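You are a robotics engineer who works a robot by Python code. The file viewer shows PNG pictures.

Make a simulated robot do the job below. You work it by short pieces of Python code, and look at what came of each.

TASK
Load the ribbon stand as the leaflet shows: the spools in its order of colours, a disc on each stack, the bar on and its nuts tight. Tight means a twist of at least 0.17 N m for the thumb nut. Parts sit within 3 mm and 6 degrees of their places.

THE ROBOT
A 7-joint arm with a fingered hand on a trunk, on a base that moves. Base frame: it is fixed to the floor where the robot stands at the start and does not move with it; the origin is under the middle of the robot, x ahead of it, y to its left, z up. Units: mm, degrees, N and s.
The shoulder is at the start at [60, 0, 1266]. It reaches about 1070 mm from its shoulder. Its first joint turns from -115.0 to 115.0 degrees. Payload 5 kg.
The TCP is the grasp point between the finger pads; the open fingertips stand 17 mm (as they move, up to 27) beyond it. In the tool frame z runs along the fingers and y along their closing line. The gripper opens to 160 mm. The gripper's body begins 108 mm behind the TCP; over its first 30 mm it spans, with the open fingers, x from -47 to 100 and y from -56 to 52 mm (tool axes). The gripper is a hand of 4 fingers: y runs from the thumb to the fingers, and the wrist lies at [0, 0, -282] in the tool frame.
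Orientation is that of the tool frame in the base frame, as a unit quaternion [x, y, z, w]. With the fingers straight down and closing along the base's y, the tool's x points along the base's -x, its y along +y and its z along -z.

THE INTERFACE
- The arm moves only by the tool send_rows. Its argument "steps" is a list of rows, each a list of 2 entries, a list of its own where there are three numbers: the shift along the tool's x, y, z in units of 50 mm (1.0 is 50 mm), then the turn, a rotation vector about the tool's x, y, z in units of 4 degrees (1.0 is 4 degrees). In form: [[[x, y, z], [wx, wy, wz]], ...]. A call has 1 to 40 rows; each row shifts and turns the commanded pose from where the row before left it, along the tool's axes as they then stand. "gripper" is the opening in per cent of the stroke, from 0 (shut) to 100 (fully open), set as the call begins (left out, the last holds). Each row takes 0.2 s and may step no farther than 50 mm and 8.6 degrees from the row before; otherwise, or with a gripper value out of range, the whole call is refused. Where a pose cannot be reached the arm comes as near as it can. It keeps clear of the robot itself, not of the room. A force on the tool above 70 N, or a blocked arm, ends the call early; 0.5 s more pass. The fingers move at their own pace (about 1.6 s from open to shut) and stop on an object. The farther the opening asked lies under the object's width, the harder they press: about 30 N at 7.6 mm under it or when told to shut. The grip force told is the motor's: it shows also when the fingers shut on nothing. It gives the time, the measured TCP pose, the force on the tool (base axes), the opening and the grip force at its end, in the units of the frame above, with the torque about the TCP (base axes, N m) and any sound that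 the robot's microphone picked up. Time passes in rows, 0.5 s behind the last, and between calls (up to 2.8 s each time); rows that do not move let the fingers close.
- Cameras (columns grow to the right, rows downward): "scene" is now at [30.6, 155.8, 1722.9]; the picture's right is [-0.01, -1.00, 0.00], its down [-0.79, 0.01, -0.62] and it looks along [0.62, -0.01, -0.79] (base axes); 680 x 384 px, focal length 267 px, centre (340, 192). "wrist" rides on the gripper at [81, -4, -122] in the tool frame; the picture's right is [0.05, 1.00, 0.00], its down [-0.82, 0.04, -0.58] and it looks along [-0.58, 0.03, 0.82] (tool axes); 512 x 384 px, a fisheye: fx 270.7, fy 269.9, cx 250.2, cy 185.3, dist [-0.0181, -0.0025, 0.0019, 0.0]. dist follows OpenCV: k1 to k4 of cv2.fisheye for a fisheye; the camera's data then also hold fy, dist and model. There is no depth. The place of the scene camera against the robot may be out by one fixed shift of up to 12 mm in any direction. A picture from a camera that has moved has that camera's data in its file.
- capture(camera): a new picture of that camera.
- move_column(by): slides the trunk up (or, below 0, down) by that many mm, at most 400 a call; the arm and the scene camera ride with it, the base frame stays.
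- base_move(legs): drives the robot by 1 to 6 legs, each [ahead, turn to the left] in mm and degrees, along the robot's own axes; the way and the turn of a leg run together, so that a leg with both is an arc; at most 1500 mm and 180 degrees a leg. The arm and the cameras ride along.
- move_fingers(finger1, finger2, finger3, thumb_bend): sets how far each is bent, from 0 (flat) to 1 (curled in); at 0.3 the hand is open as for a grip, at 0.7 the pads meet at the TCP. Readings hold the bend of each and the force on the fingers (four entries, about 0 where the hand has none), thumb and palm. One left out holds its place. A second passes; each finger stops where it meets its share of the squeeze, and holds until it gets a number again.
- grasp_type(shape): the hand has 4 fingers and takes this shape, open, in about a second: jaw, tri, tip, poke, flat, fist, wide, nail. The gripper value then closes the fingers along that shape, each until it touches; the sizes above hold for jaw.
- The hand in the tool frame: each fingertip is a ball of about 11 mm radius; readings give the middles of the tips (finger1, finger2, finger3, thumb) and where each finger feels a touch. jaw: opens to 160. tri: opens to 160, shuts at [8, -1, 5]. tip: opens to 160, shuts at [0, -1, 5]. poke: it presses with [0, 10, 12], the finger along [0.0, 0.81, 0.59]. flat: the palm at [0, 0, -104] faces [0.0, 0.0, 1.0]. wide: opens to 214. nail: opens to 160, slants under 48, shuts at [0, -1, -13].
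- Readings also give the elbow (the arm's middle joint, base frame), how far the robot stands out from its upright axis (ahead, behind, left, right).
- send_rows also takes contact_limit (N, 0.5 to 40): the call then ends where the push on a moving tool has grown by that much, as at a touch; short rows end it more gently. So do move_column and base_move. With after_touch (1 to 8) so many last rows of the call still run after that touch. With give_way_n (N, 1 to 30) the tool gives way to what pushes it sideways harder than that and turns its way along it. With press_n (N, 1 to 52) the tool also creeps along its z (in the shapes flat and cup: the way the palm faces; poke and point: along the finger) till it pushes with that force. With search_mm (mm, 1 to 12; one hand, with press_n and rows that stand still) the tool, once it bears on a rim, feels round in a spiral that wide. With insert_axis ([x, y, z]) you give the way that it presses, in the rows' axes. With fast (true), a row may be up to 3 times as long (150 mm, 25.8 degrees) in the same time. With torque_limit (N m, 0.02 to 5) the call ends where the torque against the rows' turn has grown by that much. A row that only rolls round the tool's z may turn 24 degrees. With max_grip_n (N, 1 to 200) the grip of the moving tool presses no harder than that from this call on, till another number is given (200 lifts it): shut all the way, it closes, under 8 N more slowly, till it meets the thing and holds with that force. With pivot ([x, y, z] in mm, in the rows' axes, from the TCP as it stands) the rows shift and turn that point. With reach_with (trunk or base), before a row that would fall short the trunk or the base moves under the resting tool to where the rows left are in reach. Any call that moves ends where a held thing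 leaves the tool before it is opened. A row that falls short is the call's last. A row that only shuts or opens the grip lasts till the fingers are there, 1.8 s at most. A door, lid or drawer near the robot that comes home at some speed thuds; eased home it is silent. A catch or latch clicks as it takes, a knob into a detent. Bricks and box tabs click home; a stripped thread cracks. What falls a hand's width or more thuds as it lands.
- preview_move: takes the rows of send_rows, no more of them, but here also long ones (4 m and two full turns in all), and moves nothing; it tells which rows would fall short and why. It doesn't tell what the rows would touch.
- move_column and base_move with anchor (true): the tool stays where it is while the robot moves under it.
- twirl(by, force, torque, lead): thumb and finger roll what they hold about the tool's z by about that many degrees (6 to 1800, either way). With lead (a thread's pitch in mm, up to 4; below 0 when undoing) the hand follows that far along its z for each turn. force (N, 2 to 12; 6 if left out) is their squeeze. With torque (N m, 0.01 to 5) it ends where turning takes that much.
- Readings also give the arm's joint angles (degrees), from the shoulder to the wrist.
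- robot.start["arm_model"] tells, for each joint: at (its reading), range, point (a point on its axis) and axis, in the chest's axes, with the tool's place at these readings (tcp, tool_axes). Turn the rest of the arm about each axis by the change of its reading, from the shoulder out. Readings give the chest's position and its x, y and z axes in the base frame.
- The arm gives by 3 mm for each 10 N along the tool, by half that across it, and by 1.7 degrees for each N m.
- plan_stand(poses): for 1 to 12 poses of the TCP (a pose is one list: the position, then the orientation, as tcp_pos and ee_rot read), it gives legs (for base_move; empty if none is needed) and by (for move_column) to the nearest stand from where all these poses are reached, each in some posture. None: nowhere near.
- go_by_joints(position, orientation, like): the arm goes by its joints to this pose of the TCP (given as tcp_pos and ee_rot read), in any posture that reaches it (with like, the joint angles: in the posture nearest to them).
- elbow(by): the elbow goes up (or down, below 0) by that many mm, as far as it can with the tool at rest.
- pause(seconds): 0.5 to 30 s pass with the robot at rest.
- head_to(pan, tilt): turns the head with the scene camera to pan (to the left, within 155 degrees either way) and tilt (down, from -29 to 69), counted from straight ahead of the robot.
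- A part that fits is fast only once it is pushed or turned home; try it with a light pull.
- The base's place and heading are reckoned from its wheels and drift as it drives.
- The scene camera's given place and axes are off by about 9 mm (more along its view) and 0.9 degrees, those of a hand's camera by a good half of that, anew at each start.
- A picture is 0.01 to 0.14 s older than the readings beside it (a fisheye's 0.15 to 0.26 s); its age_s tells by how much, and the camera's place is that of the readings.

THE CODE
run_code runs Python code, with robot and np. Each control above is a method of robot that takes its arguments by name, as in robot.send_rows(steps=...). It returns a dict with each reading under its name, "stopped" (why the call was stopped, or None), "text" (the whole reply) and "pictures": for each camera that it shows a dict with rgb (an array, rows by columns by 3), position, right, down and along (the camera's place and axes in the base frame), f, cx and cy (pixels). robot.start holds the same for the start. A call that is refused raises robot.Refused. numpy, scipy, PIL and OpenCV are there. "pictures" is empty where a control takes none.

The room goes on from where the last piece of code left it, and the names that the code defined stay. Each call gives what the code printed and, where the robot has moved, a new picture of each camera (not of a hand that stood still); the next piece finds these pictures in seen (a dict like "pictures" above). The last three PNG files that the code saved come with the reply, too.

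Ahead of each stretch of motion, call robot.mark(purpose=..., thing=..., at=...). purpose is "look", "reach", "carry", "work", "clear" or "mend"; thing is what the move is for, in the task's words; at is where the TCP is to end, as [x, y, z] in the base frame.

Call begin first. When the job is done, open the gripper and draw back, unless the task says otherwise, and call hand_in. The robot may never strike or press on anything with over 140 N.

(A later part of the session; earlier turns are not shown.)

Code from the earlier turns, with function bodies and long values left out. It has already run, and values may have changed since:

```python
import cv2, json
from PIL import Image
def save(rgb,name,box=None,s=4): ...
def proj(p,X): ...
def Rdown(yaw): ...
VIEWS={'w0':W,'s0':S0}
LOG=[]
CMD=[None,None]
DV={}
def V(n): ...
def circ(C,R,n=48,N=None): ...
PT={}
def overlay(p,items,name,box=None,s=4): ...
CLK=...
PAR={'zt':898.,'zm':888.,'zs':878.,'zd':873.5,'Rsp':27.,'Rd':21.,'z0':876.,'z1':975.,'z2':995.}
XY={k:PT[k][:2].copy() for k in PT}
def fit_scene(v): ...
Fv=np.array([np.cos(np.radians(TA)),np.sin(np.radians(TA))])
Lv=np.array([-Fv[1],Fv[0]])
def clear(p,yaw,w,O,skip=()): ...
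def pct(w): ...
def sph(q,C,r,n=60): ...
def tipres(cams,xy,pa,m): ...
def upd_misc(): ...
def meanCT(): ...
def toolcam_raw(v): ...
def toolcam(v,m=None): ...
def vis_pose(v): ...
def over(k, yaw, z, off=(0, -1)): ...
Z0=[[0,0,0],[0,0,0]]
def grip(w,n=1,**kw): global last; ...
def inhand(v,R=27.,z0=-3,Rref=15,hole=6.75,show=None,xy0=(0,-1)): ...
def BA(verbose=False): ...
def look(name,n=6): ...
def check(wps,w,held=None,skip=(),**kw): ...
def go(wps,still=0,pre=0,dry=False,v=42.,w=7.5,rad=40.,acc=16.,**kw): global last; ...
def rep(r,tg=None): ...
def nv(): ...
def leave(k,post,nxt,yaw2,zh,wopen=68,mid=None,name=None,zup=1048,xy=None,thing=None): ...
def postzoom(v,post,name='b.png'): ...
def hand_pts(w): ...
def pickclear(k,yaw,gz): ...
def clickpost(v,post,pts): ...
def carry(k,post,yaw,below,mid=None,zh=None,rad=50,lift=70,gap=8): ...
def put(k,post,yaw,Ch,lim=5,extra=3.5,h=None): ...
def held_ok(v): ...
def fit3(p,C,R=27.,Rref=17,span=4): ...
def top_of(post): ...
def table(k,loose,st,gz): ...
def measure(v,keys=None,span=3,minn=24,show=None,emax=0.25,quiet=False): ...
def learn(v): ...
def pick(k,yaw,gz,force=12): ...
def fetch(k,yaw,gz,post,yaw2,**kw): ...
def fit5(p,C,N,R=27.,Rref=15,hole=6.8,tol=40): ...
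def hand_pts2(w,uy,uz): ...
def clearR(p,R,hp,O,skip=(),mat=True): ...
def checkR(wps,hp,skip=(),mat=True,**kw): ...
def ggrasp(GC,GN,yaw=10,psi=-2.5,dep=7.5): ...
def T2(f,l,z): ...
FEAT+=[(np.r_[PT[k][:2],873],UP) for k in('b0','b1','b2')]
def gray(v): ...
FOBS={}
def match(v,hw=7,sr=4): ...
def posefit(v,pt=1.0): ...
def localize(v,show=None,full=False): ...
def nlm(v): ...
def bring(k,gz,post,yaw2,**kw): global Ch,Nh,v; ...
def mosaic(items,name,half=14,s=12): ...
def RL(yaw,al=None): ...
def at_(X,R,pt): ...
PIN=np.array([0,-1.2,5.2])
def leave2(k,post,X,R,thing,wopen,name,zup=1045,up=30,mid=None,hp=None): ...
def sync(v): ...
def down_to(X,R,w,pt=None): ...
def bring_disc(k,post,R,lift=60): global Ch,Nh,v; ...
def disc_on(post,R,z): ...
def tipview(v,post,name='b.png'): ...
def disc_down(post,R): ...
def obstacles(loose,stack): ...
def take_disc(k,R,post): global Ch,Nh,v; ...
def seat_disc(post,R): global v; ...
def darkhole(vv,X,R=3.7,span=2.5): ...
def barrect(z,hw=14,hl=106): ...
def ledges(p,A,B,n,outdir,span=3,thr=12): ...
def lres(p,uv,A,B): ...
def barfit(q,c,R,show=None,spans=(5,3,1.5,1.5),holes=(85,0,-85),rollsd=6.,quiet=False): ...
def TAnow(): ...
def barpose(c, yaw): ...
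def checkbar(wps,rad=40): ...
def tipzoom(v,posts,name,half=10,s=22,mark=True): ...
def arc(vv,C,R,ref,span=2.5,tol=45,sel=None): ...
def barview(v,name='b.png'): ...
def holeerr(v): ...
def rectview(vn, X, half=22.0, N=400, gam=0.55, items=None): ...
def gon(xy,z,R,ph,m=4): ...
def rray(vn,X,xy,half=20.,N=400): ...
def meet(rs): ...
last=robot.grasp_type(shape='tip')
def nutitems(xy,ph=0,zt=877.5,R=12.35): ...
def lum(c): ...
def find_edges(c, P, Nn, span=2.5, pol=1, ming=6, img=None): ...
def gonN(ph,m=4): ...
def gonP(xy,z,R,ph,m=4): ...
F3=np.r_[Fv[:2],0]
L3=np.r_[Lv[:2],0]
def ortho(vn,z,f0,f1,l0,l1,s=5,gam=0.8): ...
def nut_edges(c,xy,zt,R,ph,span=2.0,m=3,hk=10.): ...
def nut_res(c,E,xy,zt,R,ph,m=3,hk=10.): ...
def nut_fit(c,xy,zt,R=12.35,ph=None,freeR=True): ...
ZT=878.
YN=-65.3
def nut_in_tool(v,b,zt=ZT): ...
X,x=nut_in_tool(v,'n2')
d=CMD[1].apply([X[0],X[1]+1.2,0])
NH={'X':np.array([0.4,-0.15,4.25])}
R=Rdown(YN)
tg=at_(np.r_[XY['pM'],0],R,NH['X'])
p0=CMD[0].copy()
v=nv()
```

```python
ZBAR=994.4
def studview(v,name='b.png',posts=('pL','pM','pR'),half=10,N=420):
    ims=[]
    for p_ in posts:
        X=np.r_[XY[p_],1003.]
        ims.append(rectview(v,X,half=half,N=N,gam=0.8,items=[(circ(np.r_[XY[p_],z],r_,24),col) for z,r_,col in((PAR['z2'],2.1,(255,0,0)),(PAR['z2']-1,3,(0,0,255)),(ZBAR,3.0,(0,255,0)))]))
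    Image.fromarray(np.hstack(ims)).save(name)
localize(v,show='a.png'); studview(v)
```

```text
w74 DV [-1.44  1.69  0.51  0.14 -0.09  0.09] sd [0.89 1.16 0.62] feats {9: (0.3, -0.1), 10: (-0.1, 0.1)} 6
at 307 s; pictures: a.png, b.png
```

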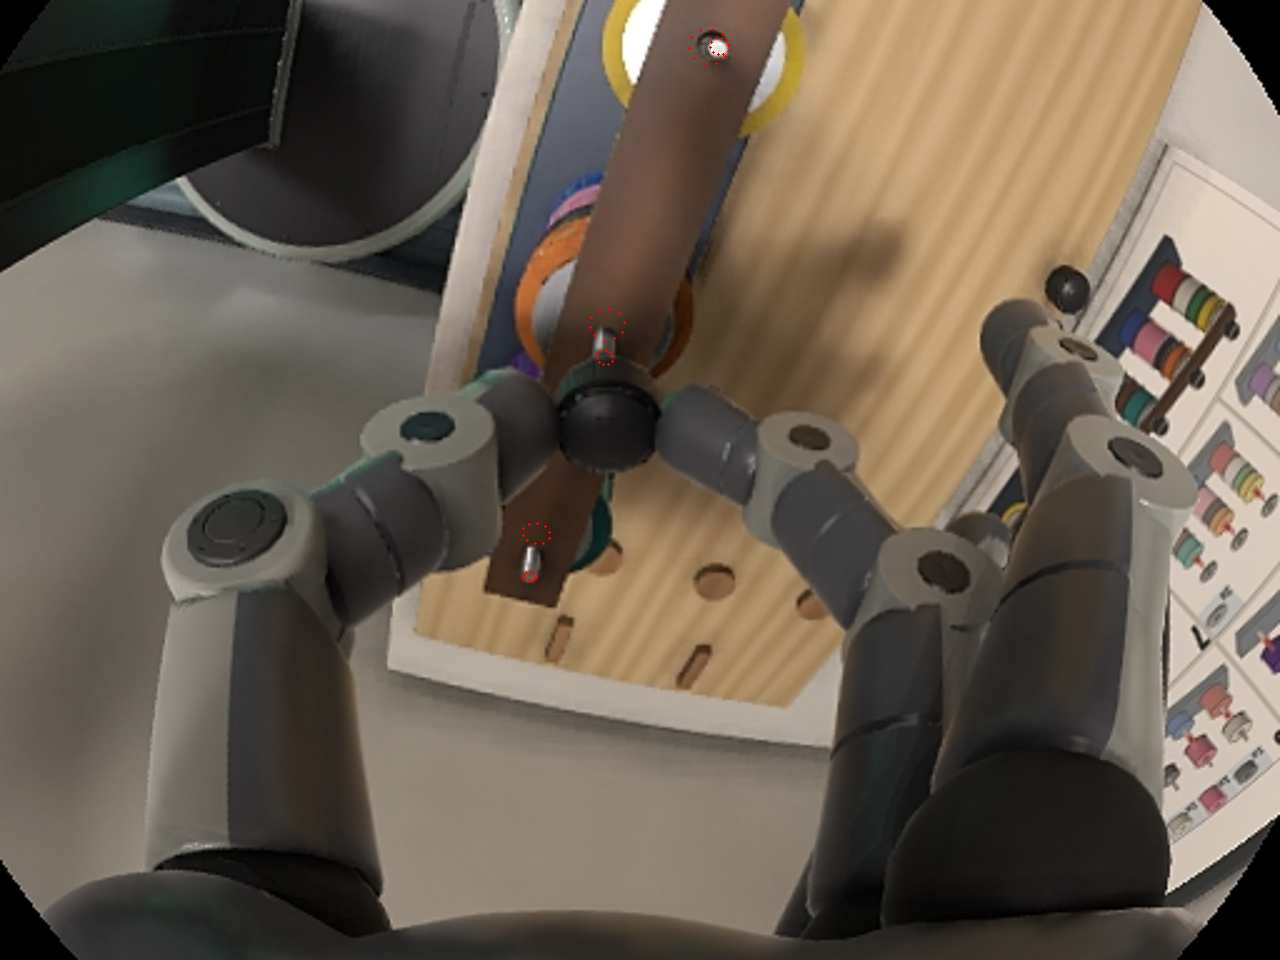

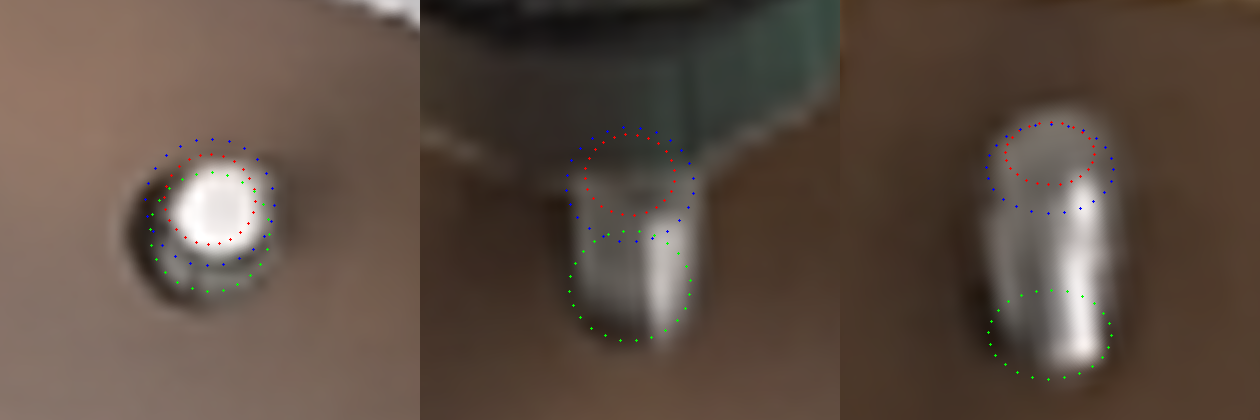

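```python
def clickstuds(v,d,half=10,N=420):
    c=V(v); us={}
    for p_,xy in d.items():
        o,e=rray(v,np.r_[XY[p_],1003.],xy,half,N); us[p_]=proj(c,o+100*e)[0]
    for p_ in us: CLK[v,p_,2]=us[p_]
    posefit(v,2.0); print('DV',DV[v],{p_:np.round(proj(V(v),np.r_[XY[p_],PAR['z2']])[0]-us[p_],2) for p_ in us})
FOBS[v]={}
clickstuds(v,{'pL':(219,206),'pR':(210,144),'pM':(218,172)})
studview(v)
def nut_hand(v,name='a.png',X=None,ph=15.):
    # overlay in the tool frame
    q=toolcam(v); X=NH['X'] if X is None else X
    it=[(proj(q,gon(X[:2],X[2]+dz,12.6,ph,4)),col) for dz,col in((0,(255,0,0)),(10,(0,255,0)))]
    q=dict(q); q['rgb']=(255*(np.asarray(VIEWS[v]['rgb'])/255.)**0.55).astype(np.uint8)
    overlay(q,it,name,(212,135,274,197),15)
nut_hand(v)
def nuterr(v,post):
    p,R=vis_pose(v); B=p+R.apply(NH['X']+[0,0,15]); e=B[:2]-XY[post]; print('nut foot - tip (f,l,z)',np.round([e@Fv[:2],e@Lv[:2],B[2]-PAR['z2']],2),'tilt',np.degrees(R.apply([0,0,1])[:2])); return B
nuterr(v,'pM')
```

```text
DV [-1.    2.36  0.5   0.07  0.02  0.03] {'pL': array([-0.1 , -0.21]), 'pR': array([-0.08, -0.23]), 'pM': array([0.2 , 0.37])}
nut foot - tip (f,l,z) [ 1.44  0.27 18.05] tilt [-0.07  0.21]
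at 307 s; pictures: b.png, a.png
```

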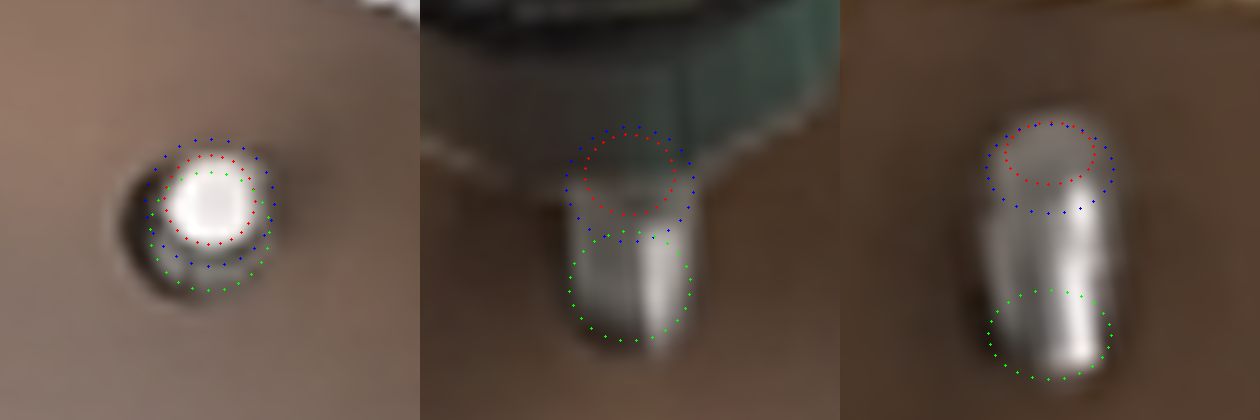

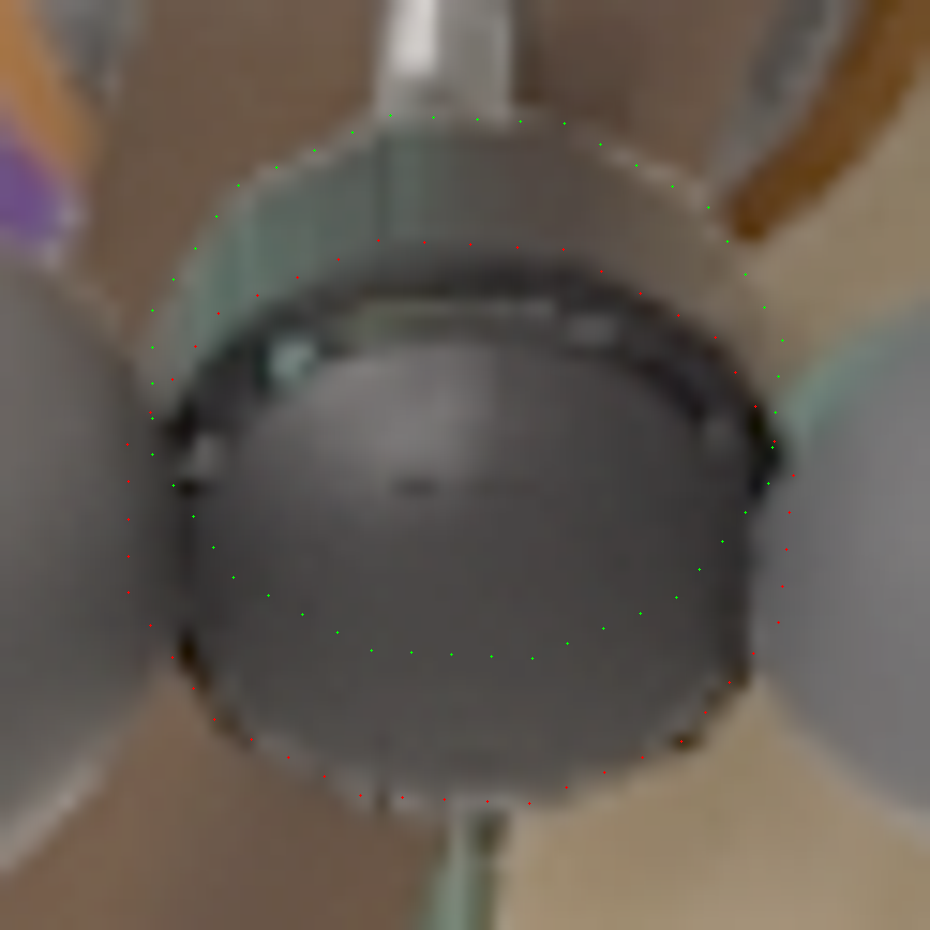

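```python
NH['X']=np.array([0.25,0.0,4.25])
sync(v)
def nutpose(post,gap):
    R=Rdown(YN); return at_(np.r_[XY[post],PAR['z2']+gap],R,NH['X']+[0,0,15]),R
tg,R=nutpose('pM',2.5)
go([(tg,R)],v=5,acc=3,still=1,contact_limit=2)
v=nv(); look(v,8); print(v); DV[v]=DV['w74'].copy(); studview(v); nuterr(v,'pM')
```

```text
vis [ 622.92  133.52 1044.06] yaw -65.13 tilt [-0.07  0.21] vis-read [-1.18  3.12  0.66] vis-cmd [1.4  0.44 0.06]
t308.6 stop=None tcp=[ 620.9  130.8 1027.4] yaw=-65.1 tilt=[0. 0.] F=[0.2, 0.4, -0.6] T=[0.05, 0.01, 0.02] w=21.8 ff=[0.0, 7.7, 0.0, 0.1, 7.7, 0.1] q=[-21.9, 3.7, -19.3, 130.5, -12.5, 53.6, -25.6] elb=[320.1, 57.9, 1552.5] err=[-0.41 -2.36 -1.12]
w75
nut foot - tip (f,l,z) [-0.85  0.57  2.22] tilt [0.04 0.06]
at 309 s; pictures: scene, wrist, b.png
```

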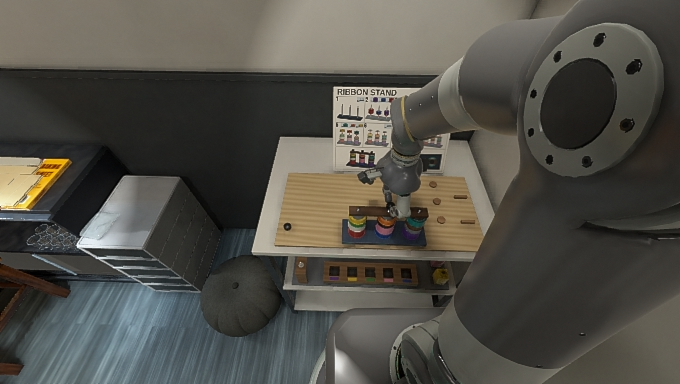

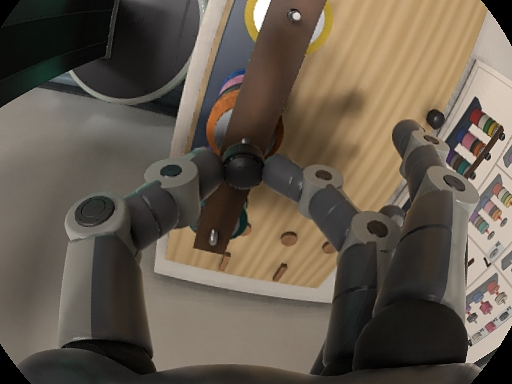

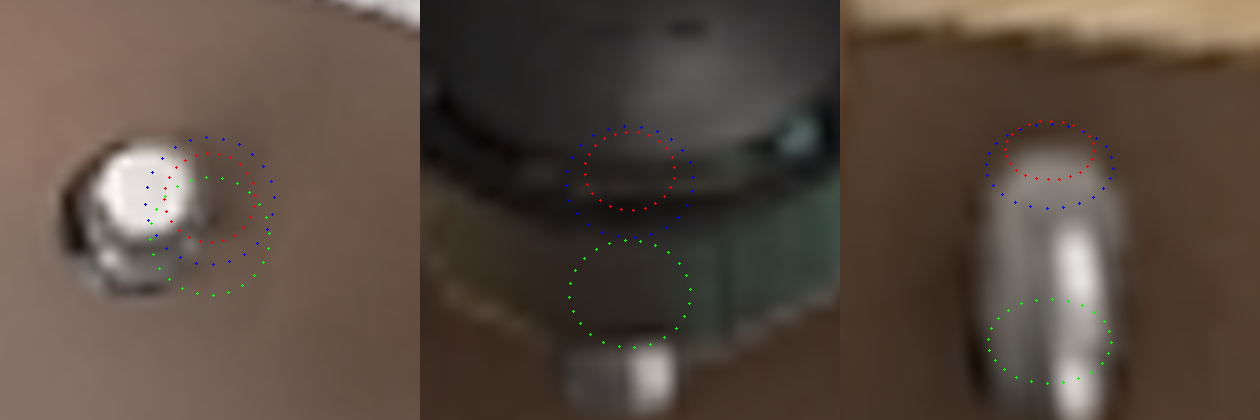

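```python
clickstuds(v,{'pL':(145,188),'pR':(214,179)})
studview(v); nuterr(v,'pM'); 
print(VIEWS['w74']['age_s'] if 'age_s' in VIEWS['w74'] else None, VIEWS[v].get('age_s'))
for a in('w74',v): print(a,VIEWS[a]['pos_raw'],VIEWS[a]['position'],V(a)['position'])
match(v); print(len(FOBS.get(v,{})),{i:tuple(np.round(proj(V(v),FEAT[i][0])[0]-u,1).tolist()) for i,u in FOBS[v].items()})
```

```text
DV [ 0.06 -0.22 -0.49  0.    0.    0.02] {'pL': array([-0.02,  0.  ]), 'pR': array([ 0.03, -0.01])}
nut foot - tip (f,l,z) [-0.23 -2.34  1.34] tilt [ 0.06 -0.01]
0.211 0.216
w74 [ 585.7  202.8 1165.3] [ 585.42  202.06 1164.98] [ 589.12  206.4  1166.53]
w75 [ 583.1  202.7 1149.3] [ 582.65  202.41 1148.9 ] [ 587.41  204.17 1149.47]
4 {9: (0.5, 0.2), 10: (0.1, 0.3), 33: (0.4, 0.5), 38: (0.4, 0.3)}
at 309 s; pictures: b.png
```

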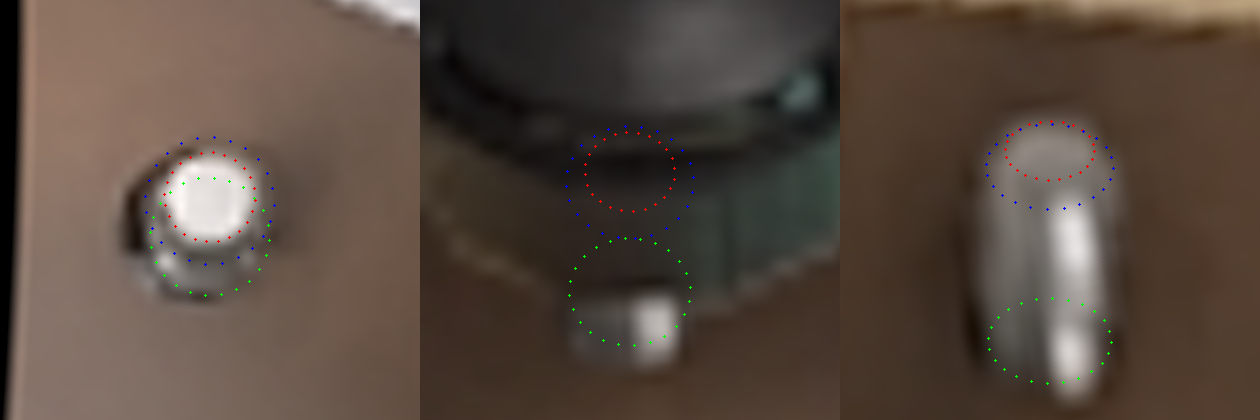

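```python
vo=v; v=nv(); look(v,8); DV[v]=DV[vo].copy(); studview(v); nuterr(v,'pM'); print(VIEWS[v]['pos_raw'],VIEWS[vo]['pos_raw'])
a=np.asarray(VIEWS[v]['rgb']).astype(np.float32).mean(2); b=np.asarray(VIEWS[vo]['rgb']).astype(np.float32).mean(2)
print(cv2.phaseCorrelate(a[0:64,230:358],b[0:64,230:358]))
```

```text
nut foot - tip (f,l,z) [-0.23 -2.34  1.34] tilt [ 0.06 -0.01]
[ 583.1  202.7 1149.3] [ 583.1  202.7 1149.3]
((-0.00785296586755635, -0.0009330506810414363), 1.0008024708367884)
at 309 s; pictures: b.png
```

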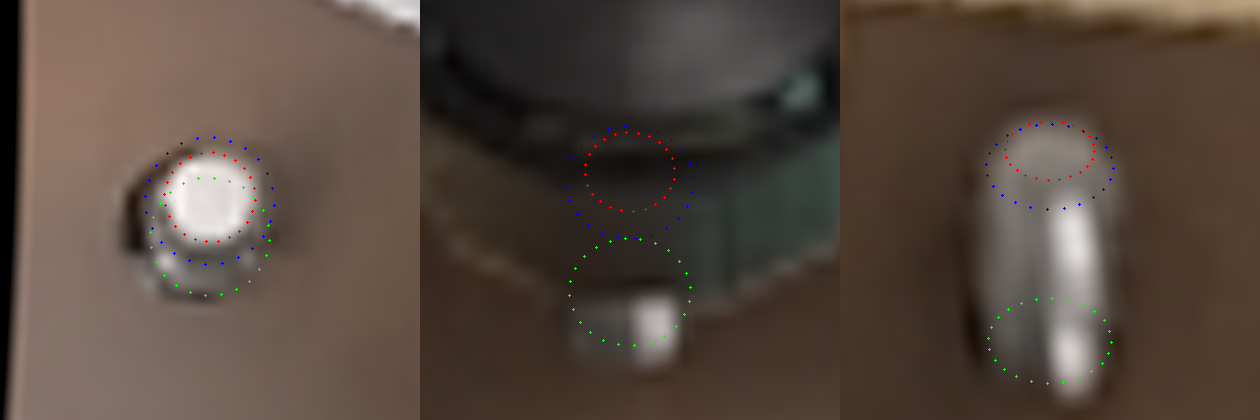

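```python
sync(v)
tg,R=nutpose('pM',1.3)
go([(tg,R)],v=2,acc=2,still=2,contact_limit=2)
vo=v; v=nv(); look(v,8); print(v); DV[v]=DV[vo].copy(); studview(v); nuterr(v,'pM')
```

```text
vis [ 621.45  130.81 1027.36] yaw -65.15 tilt [ 0.06 -0.01] vis-read [ 0.55  0.01 -0.04] vis-cmd [ 0.14 -2.35 -1.16]
t309.8 stop=None tcp=[ 621.   132.5 1027.1] yaw=-65.1 tilt=[0.06 0.1 ] F=[0.28, -0.4, 0.09] T=[-0.02, 0.03, -0.02] w=21.8 ff=[0.0, 7.7, 0.0, 0.1, 7.7, 0.0] q=[-22.0, 3.8, -19.2, 130.5, -12.4, 53.5, -25.4] elb=[320.1, 57.9, 1552.5] err=[-0.31 -0.66 -0.22]
w77
nut foot - tip (f,l,z) [-0.21 -0.53  0.94] tilt [0.04 0.06]
at 310 s; pictures: scene, wrist, b.png
```

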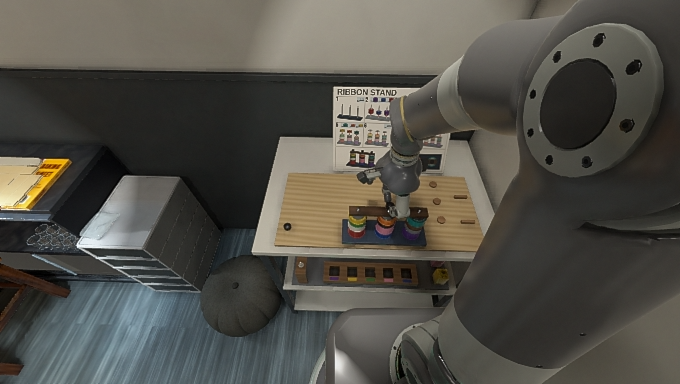

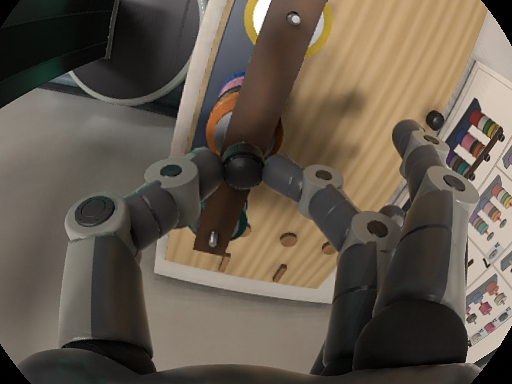

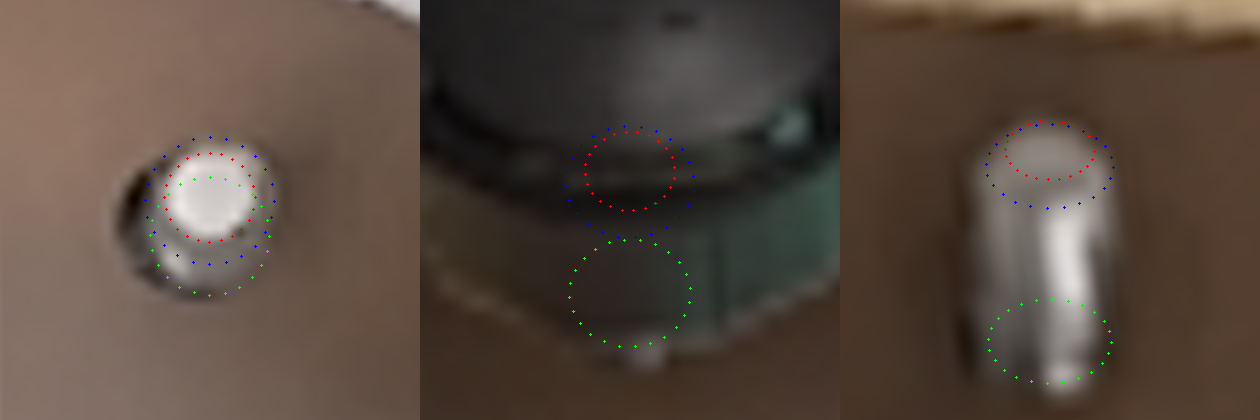

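```python
clickstuds(v,{'pL':(210,192),'pR':(209,153)}); nuterr(v,'pM'); sync(v)
t1,R=nutpose('pM',0.5); t2,R=nutpose('pM',-11)
go([(t1,R),(t2,R)],v=1.0,acc=1,rad=0.3,still=2,contact_limit=2)
print(last['text'].split('\n')[0],last.get('touch'))
vo=v; v=nv(); look(v,8); print(v); DV[v]=DV[vo].copy(); studview(v); nuterr(v,'pM'); nut_hand(v)
```

```text
DV [-0.13 -0.32 -0.37 -0.01  0.    0.06] {'pL': array([-0.06, -0.01]), 'pR': array([0.09, 0.02])}
nut foot - tip (f,l,z) [-0.36 -0.59  1.07] tilt [0.04 0.05]
vis [ 621.04  132.5  1027.09] yaw -65.12 tilt [0.04 0.05] vis-read [ 0.04 -0.   -0.01] vis-cmd [-0.27 -0.66 -0.23]
t312.7 stop=stopped in row 12: the force on the tool changed by as much  tcp=[ 622.2  132.9 1020.1] yaw=-65.1 tilt=[0.06 0.1 ] F=[-0.2, -2.6, -1.2] T=[0.0, -0.02, -0.01] w=21.8 ff=[0.1, 7.5, 0.0, 0.1, 8.7, 0.0] q=[-21.9, 4.8, -19.0, 131.0, -11.4, 51.8, -25.2] elb=[326.6, 60.5, 1551.4] err=[ 0.89 -0.26  5.08]
clock: 312.7 [None, [1.3, 13.4, 6.9], None, [0.2, -12.2, 3.9]]
w78
nut foot - tip (f,l,z) [ 0.93 -0.4  -6.49] tilt [ 0.06 -0.01]
at 313 s; pictures: scene, wrist, b.png, a.png
```

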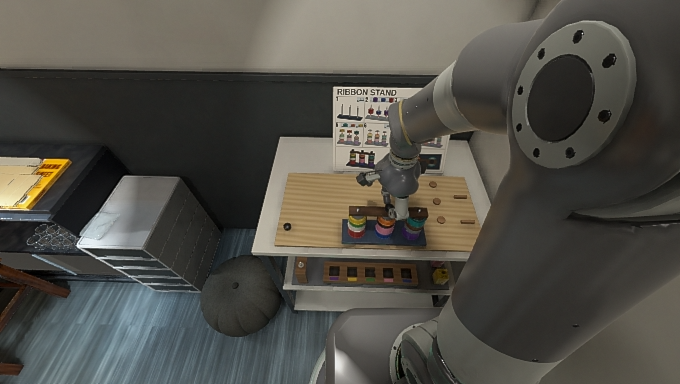

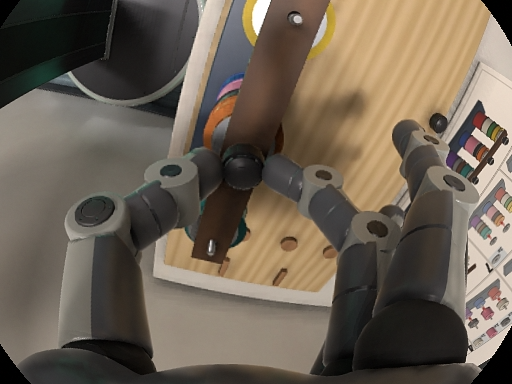

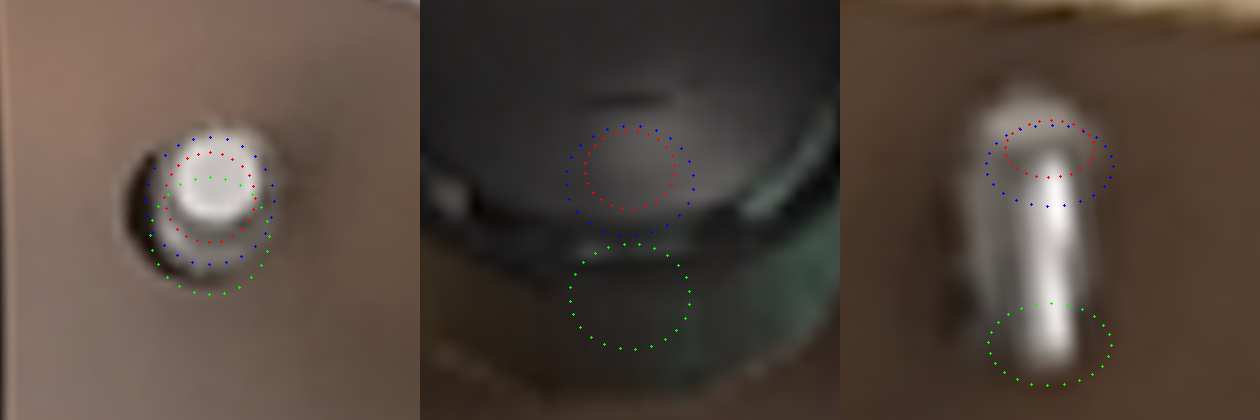

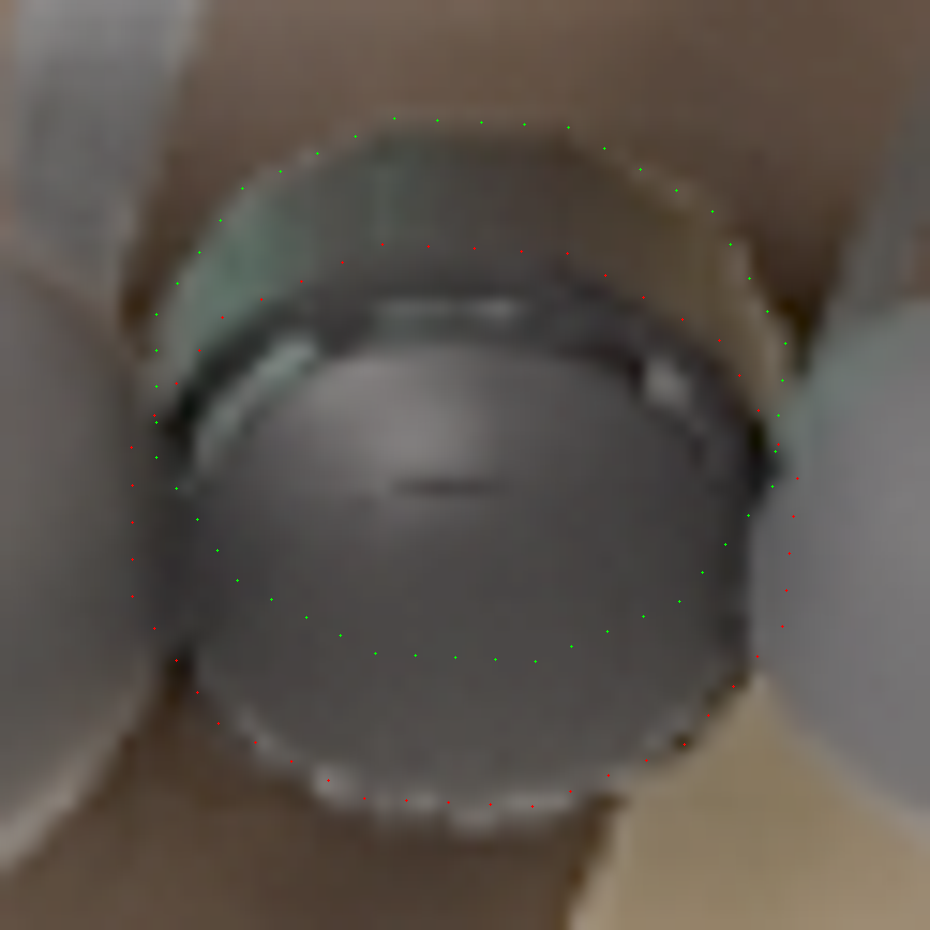

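```python
clickstuds(v,{'pL':(216,174),'pR':(190,121)}); nuterr(v,'pM'); studview(v)
p,R=vis_pose(v); print(p,R.inv().apply(np.r_[XY['pM'],p[2]]-p))
print(last['text'])
r=robot.capture(camera='wrist'); print({k:r[k] for k in r if k not in('pictures','text')})
```

```text
DV [-0.96 -0.5  -1.84  0.01  0.02  0.03] {'pL': array([-0.05,  0.01]), 'pR': array([ 0.05, -0.03])}
nut foot - tip (f,l,z) [ 0.01 -0.41 -8.  ] tilt [0.04 0.01]
[ 621.38  132.75 1018.02] [ 0.65  0.11 -0.  ]
clock: 312.7
tcp_pos: [622.2, 132.9, 1020.1]
ee_rot: [0.538, 0.843, 0.001, 0.0]
wrist_force: [-0.2, -2.6, -1.2]
wrist_torque: [0.0, -0.02, -0.01]
gripper_width: 21.8
gripper_force: 8.5
shape: tip
bend: [0.27, 0.65, 0.18, 0.65]
finger forces: [0.1, 7.5, 0.0, 0.1, 8.7, 0.0]
fingertips: [[30.4, 94.6, 4.0], [-0.4, 20.2, 5.9], [-30.2, 102.6, 1.8], [-0.1, -21.6, 3.1]]
touch: [-, [1.3, 13.4, 6.9], -, [0.2, -12.2, 3.9]]
joint angles: [-21.9, 4.8, -19.0, 131.0, -11.4, 51.8, -25.2]
elbow: [326.6, 60.5, 1551.4]
joints allow a turn about the tool's z of: [200.0, -150.0]
trunk travel left (down, up): [-780.0, 210.0]
robot x, y, heading: [197.0, 20.2, 11.9]
stands out: [558.0, 302.0, 345.0, 345.0]
chest position: [200.7, 21.3, 1170.6]
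chest axes: [[0.9785, 0.2065, -0.0001], [-0.2065, 0.9785, 0.0002], [0.0001, -0.0002, 1.0]]
head pan, tilt: [-0.5, 51.9]
stopped in row 12: the force on the tool changed by as much as was asked; the commanded pose now lies on the row's line, as far along as the tool got
{'stopped': None, 'taken': ''}
at 313 s; pictures: b.png
```

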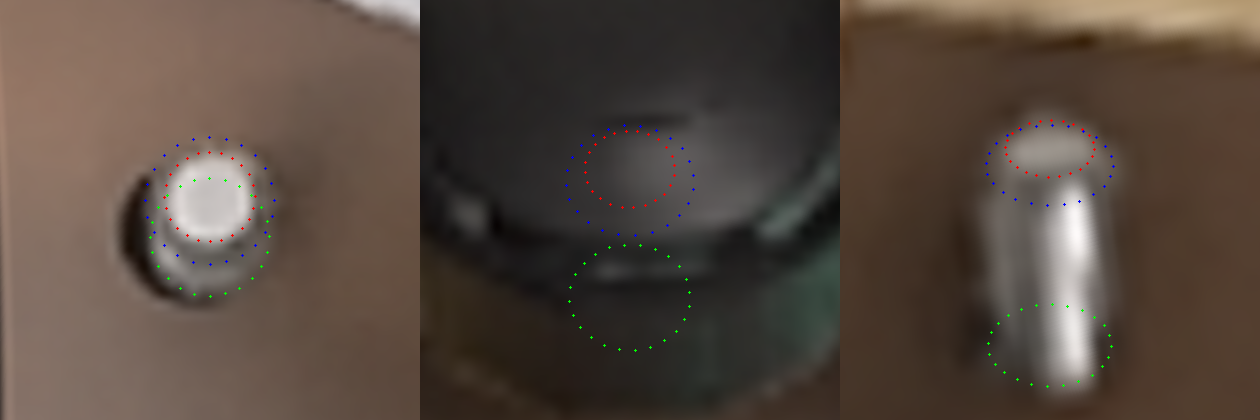

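```python
robot.mark(purpose='work',thing='thumb nut',at=[621.3,133.1,1013.6])
last=robot.send_rows(steps=[Z0]*4,press_n=3); LOG.append(last); rep(last); print(last['text'].split('\n')[-3:],last.get('touch'),last['fingertips'])
vo=v; v=nv(); look(v,8); print(v); DV[v]=np.zeros(6); studview(v); nuterr(v,'pM'); nut_hand(v)
```

```text
t313.6 stop=None tcp=[ 621.   134.5 1019. ] yaw=-65.1 tilt=[0.06 0.1 ] F=[0.16, -2.97, 2.74] T=[-0.02, -0.01, -0.04] w=21.9 ff=[0.0, 8.3, 0.0, 0.0, 9.5, 0.0] q=[-21.8, 4.9, -19.0, 131.0, -11.3, 51.6, -25.2] elb=[326.0, 63.7, 1549.6]
['chest position: [200.5, 21.2, 1170.6]', 'chest axes: [[0.9784, 0.2066, 0.0002], [-0.2066, 0.9784, 0.0002], [-0.0001, -0.0003, 1.0]]', 'head pan, tilt: [-0.5, 51.9]'] [None, [1.1, 13.1, 6.1], None, [-0.1, -12.2, 4.5]] [[30.4, 94.6, 4.0], [-0.4, 20.2, 5.9], [-30.2, 102.6, 1.8], [-0.1, -21.6, 3.1]]
w79
nut foot - tip (f,l,z) [ 0.61  0.63 -7.58] tilt [0.14 0.03]
at 314 s; pictures: scene, wrist, b.png, a.png
```

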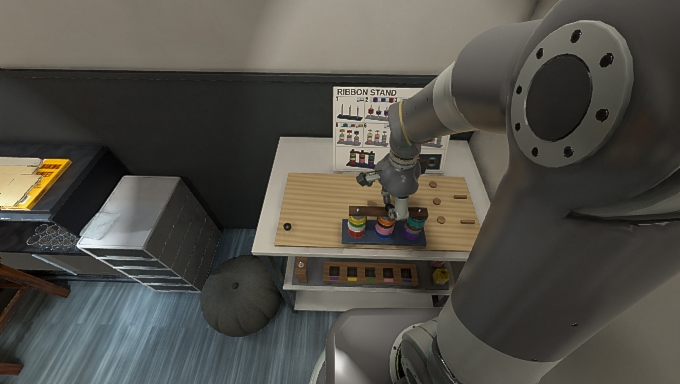

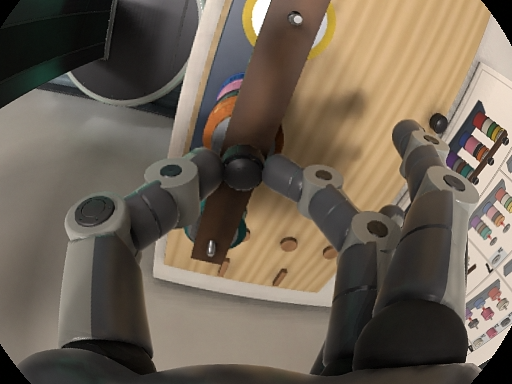

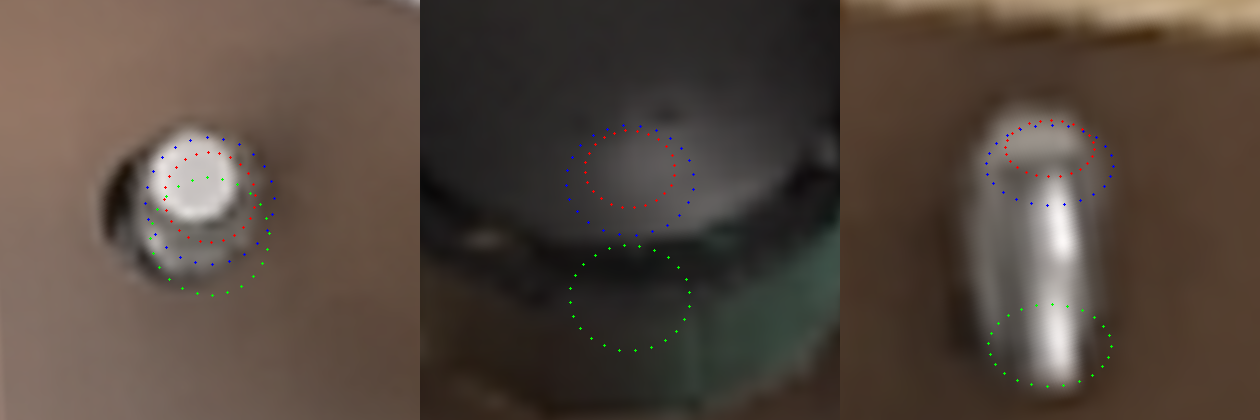

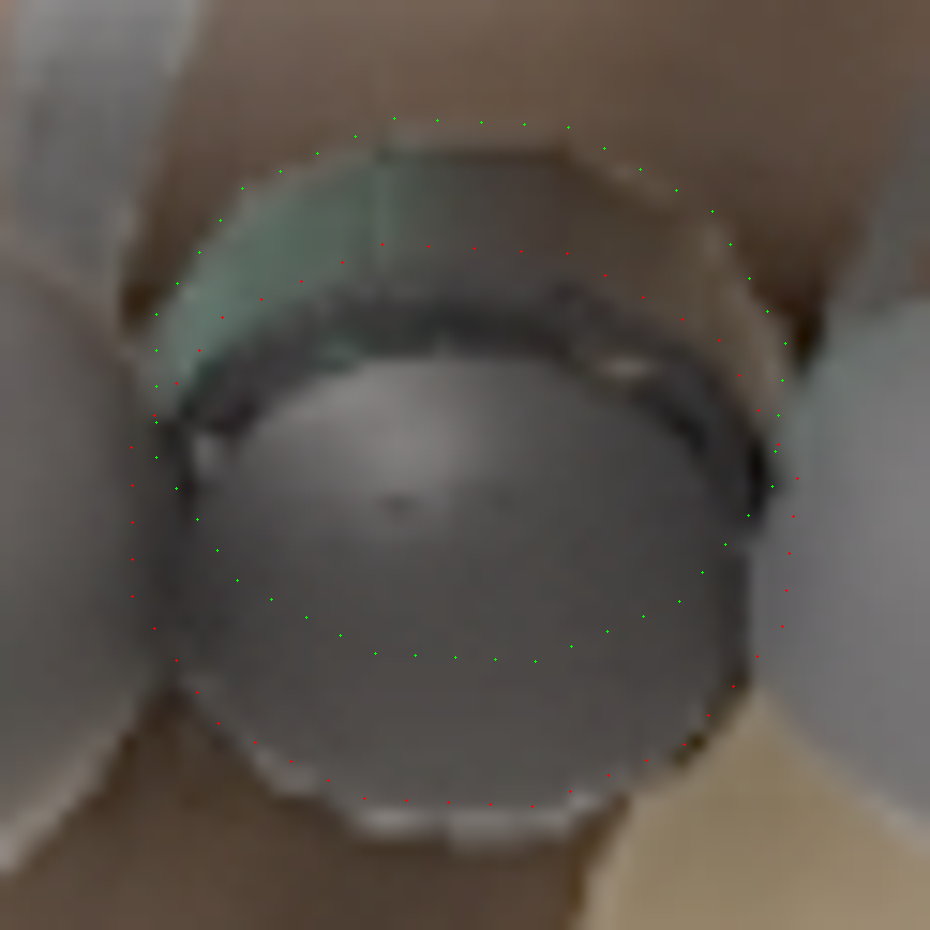

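```python
t0=last['clock']
last=robot.twirl(by=720,force=6,lead=1.5,torque=0.25); LOG.append(last); rep(last); print(last['text'])
vo=v; v=nv(); look(v,8); print(v); DV[v]=np.zeros(6); studview(v); nuterr(v,'pM'); nut_hand(v)
```

```text
t353.5 stop=None tcp=[ 621.2  135.4 1015. ] yaw=114.5 tilt=[-0.19 -0.29] F=[0.0, -0.11, -0.02] T=[0.01, -0.02, -0.03] w=30.4 ff=[0.0, 0.1, 0.1, 0.0, 0.0, 0.1] q=[-21.0, 5.6, -18.0, 130.8, -11.4, 51.5, 155.3] elb=[330.1, 66.5, 1551.7]
{'fingers rolled': 720.0, 'strokes': 5}
clock: 353.5
tcp_pos: [621.2, 135.4, 1015.0]
ee_rot: [0.841, -0.541, 0.0, 0.003]
wrist_force: [0.7, -0.4, -0.1]
mean force: [0.0, -0.11, -0.02]
wrist_torque: [0.01, -0.02, -0.03]
gripper_width: 30.4
gripper_force: 0.0
shape: tip
bend: [0.01, 0.62, 0.01, 0.62]
finger forces: [0.0, 0.1, 0.1, 0.0, 0.0, 0.1]
fingertips: [[30.2, 124.5, -15.9], [0.6, 26.2, 5.0], [-29.8, 125.0, -14.7], [0.8, -28.6, 3.6]]
joint angles: [-21.0, 5.6, -18.0, 130.8, -11.4, 51.5, 155.3]
elbow: [330.1, 66.5, 1551.7]
trunk travel left (down, up): [-780.0, 210.0]
robot x, y, heading: [197.0, 20.2, 11.9]
stands out: [517.0, 302.0, 345.0, 345.0]
chest position: [200.6, 21.6, 1170.6]
chest axes: [[0.9784, 0.2066, 0.0], [-0.2066, 0.9784, -0.0001], [0.0, 0.0001, 1.0]]
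head pan, tilt: [-0.5, 51.9]
fingers rolled: 720.0
strokes: 5
w80
nut foot - tip (f,l,z) [  0.31   1.15 -10.75] tilt [-0.17 -0.17]
at 354 s; pictures: scene, wrist, b.png, a.png
```

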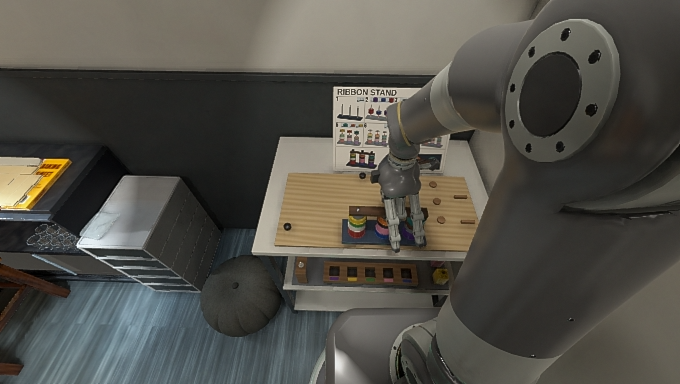

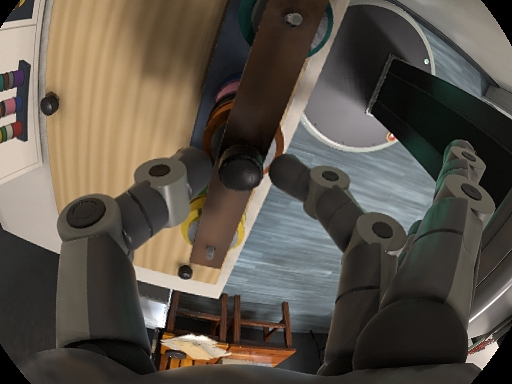

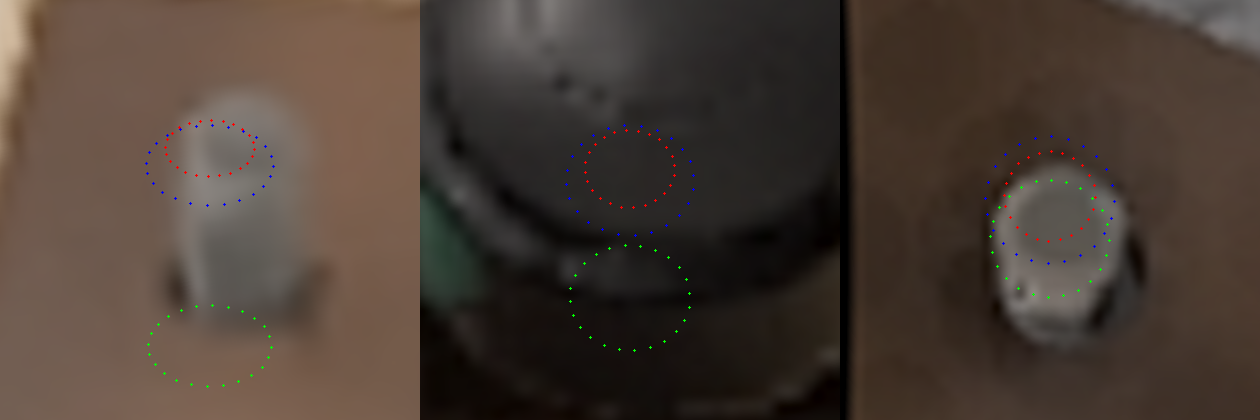

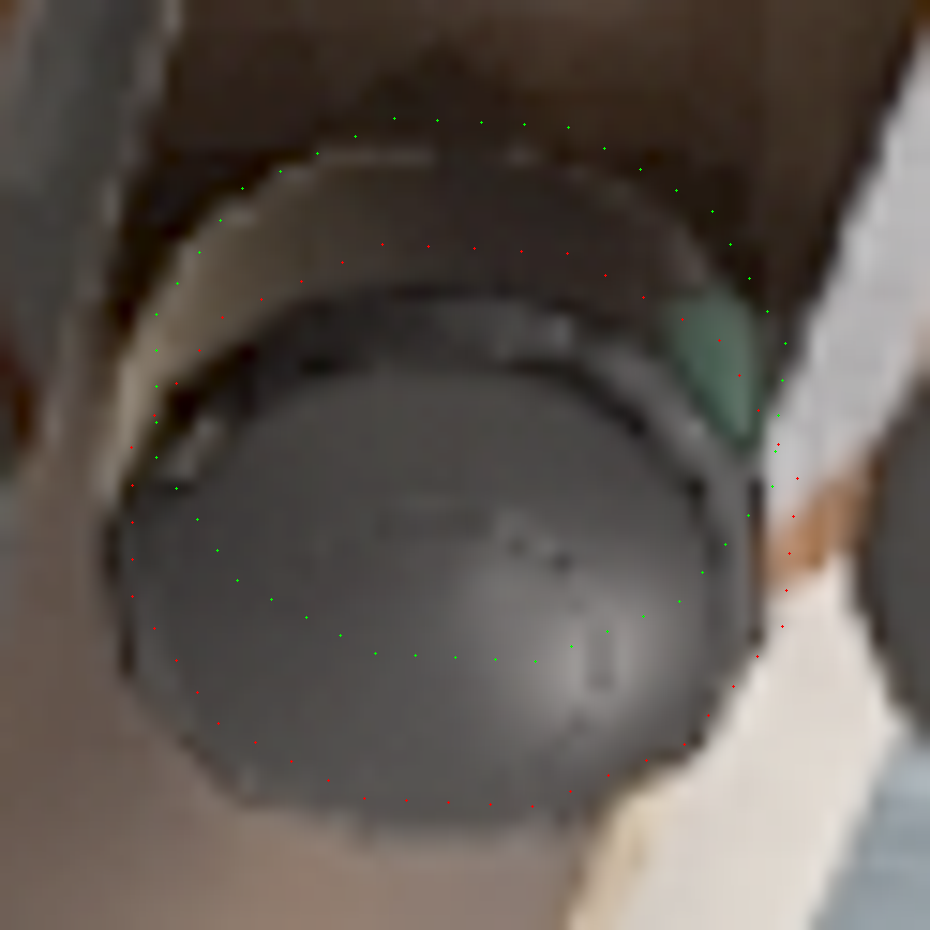

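```python
clickstuds(v,{'pL':(240,122),'pR':(219,218)}); studview(v)
def nut_on(v,post,z0,name='a.png',ph=None):
    c=V(v); out=[]
    e,x,E=nut_fit(c,XY[post],z0,R=12.65,ph=ph,freeR=False)
    # slide along the ray to the stud's axis
    X=np.r_[x[:2],z0]; d=X-c['position']; t=((XY[post]-c['position'][:2])@d[:2])/(d[:2]@d[:2]); Y=c['position']+t*d
    e,x,E=nut_fit(c,Y[:2],Y[2],R=12.65,ph=x[2],freeR=False); X=np.r_[x[:2],Y[2]]; d=X-c['position']; t=((XY[post]-c['position'][:2])@d[:2])/(d[:2]@d[:2]); Y=c['position']+t*d
    print(post,'knob top z %.2f'%Y[2],'side off',np.round(Y[:2]-XY[post],2),'ph %.1f e %.2f n %d'%(x[2]%30,e,len(E)))
    if name: Image.fromarray(rectview(v,Y-[0,0,4],half=18,N=700,gam=.5,items=nutitems(Y[:2],x[2],Y[2],12.65))).save(name)
    return Y,x[2]
nut_on(v,'pM',1012.)
clickstuds('w79',{'pL':(192,176),'pR':(199,130)}); nut_on('w79','pM',1014.,name=None)
nut_on('w78','pM',1014.,name=None)
save(VIEWS[v]['rgb'],'c.png',(0,0,512,384),2)
```

```text
DV [-0.82 -0.94 -0.96 -0.02  0.01  0.09] {'pL': array([0.12, 0.01]), 'pR': array([-0.05, -0.02])}
pM knob top z 1013.73 side off [0.19 0.09] ph 16.2 e 0.18 n 18
DV [-0.21 -1.03 -1.75  0.01  0.01  0.01] {'pL': array([-0.02,  0.03]), 'pR': array([ 0.02, -0.04])}
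pM knob top z 1015.30 side off [-0.04 -0.02] ph 10.7 e 0.15 n 11
pM knob top z 1015.57 side off [-0.29 -0.13] ph 9.1 e 0.11 n 12
at 354 s; pictures: b.png, a.png, c.png
```

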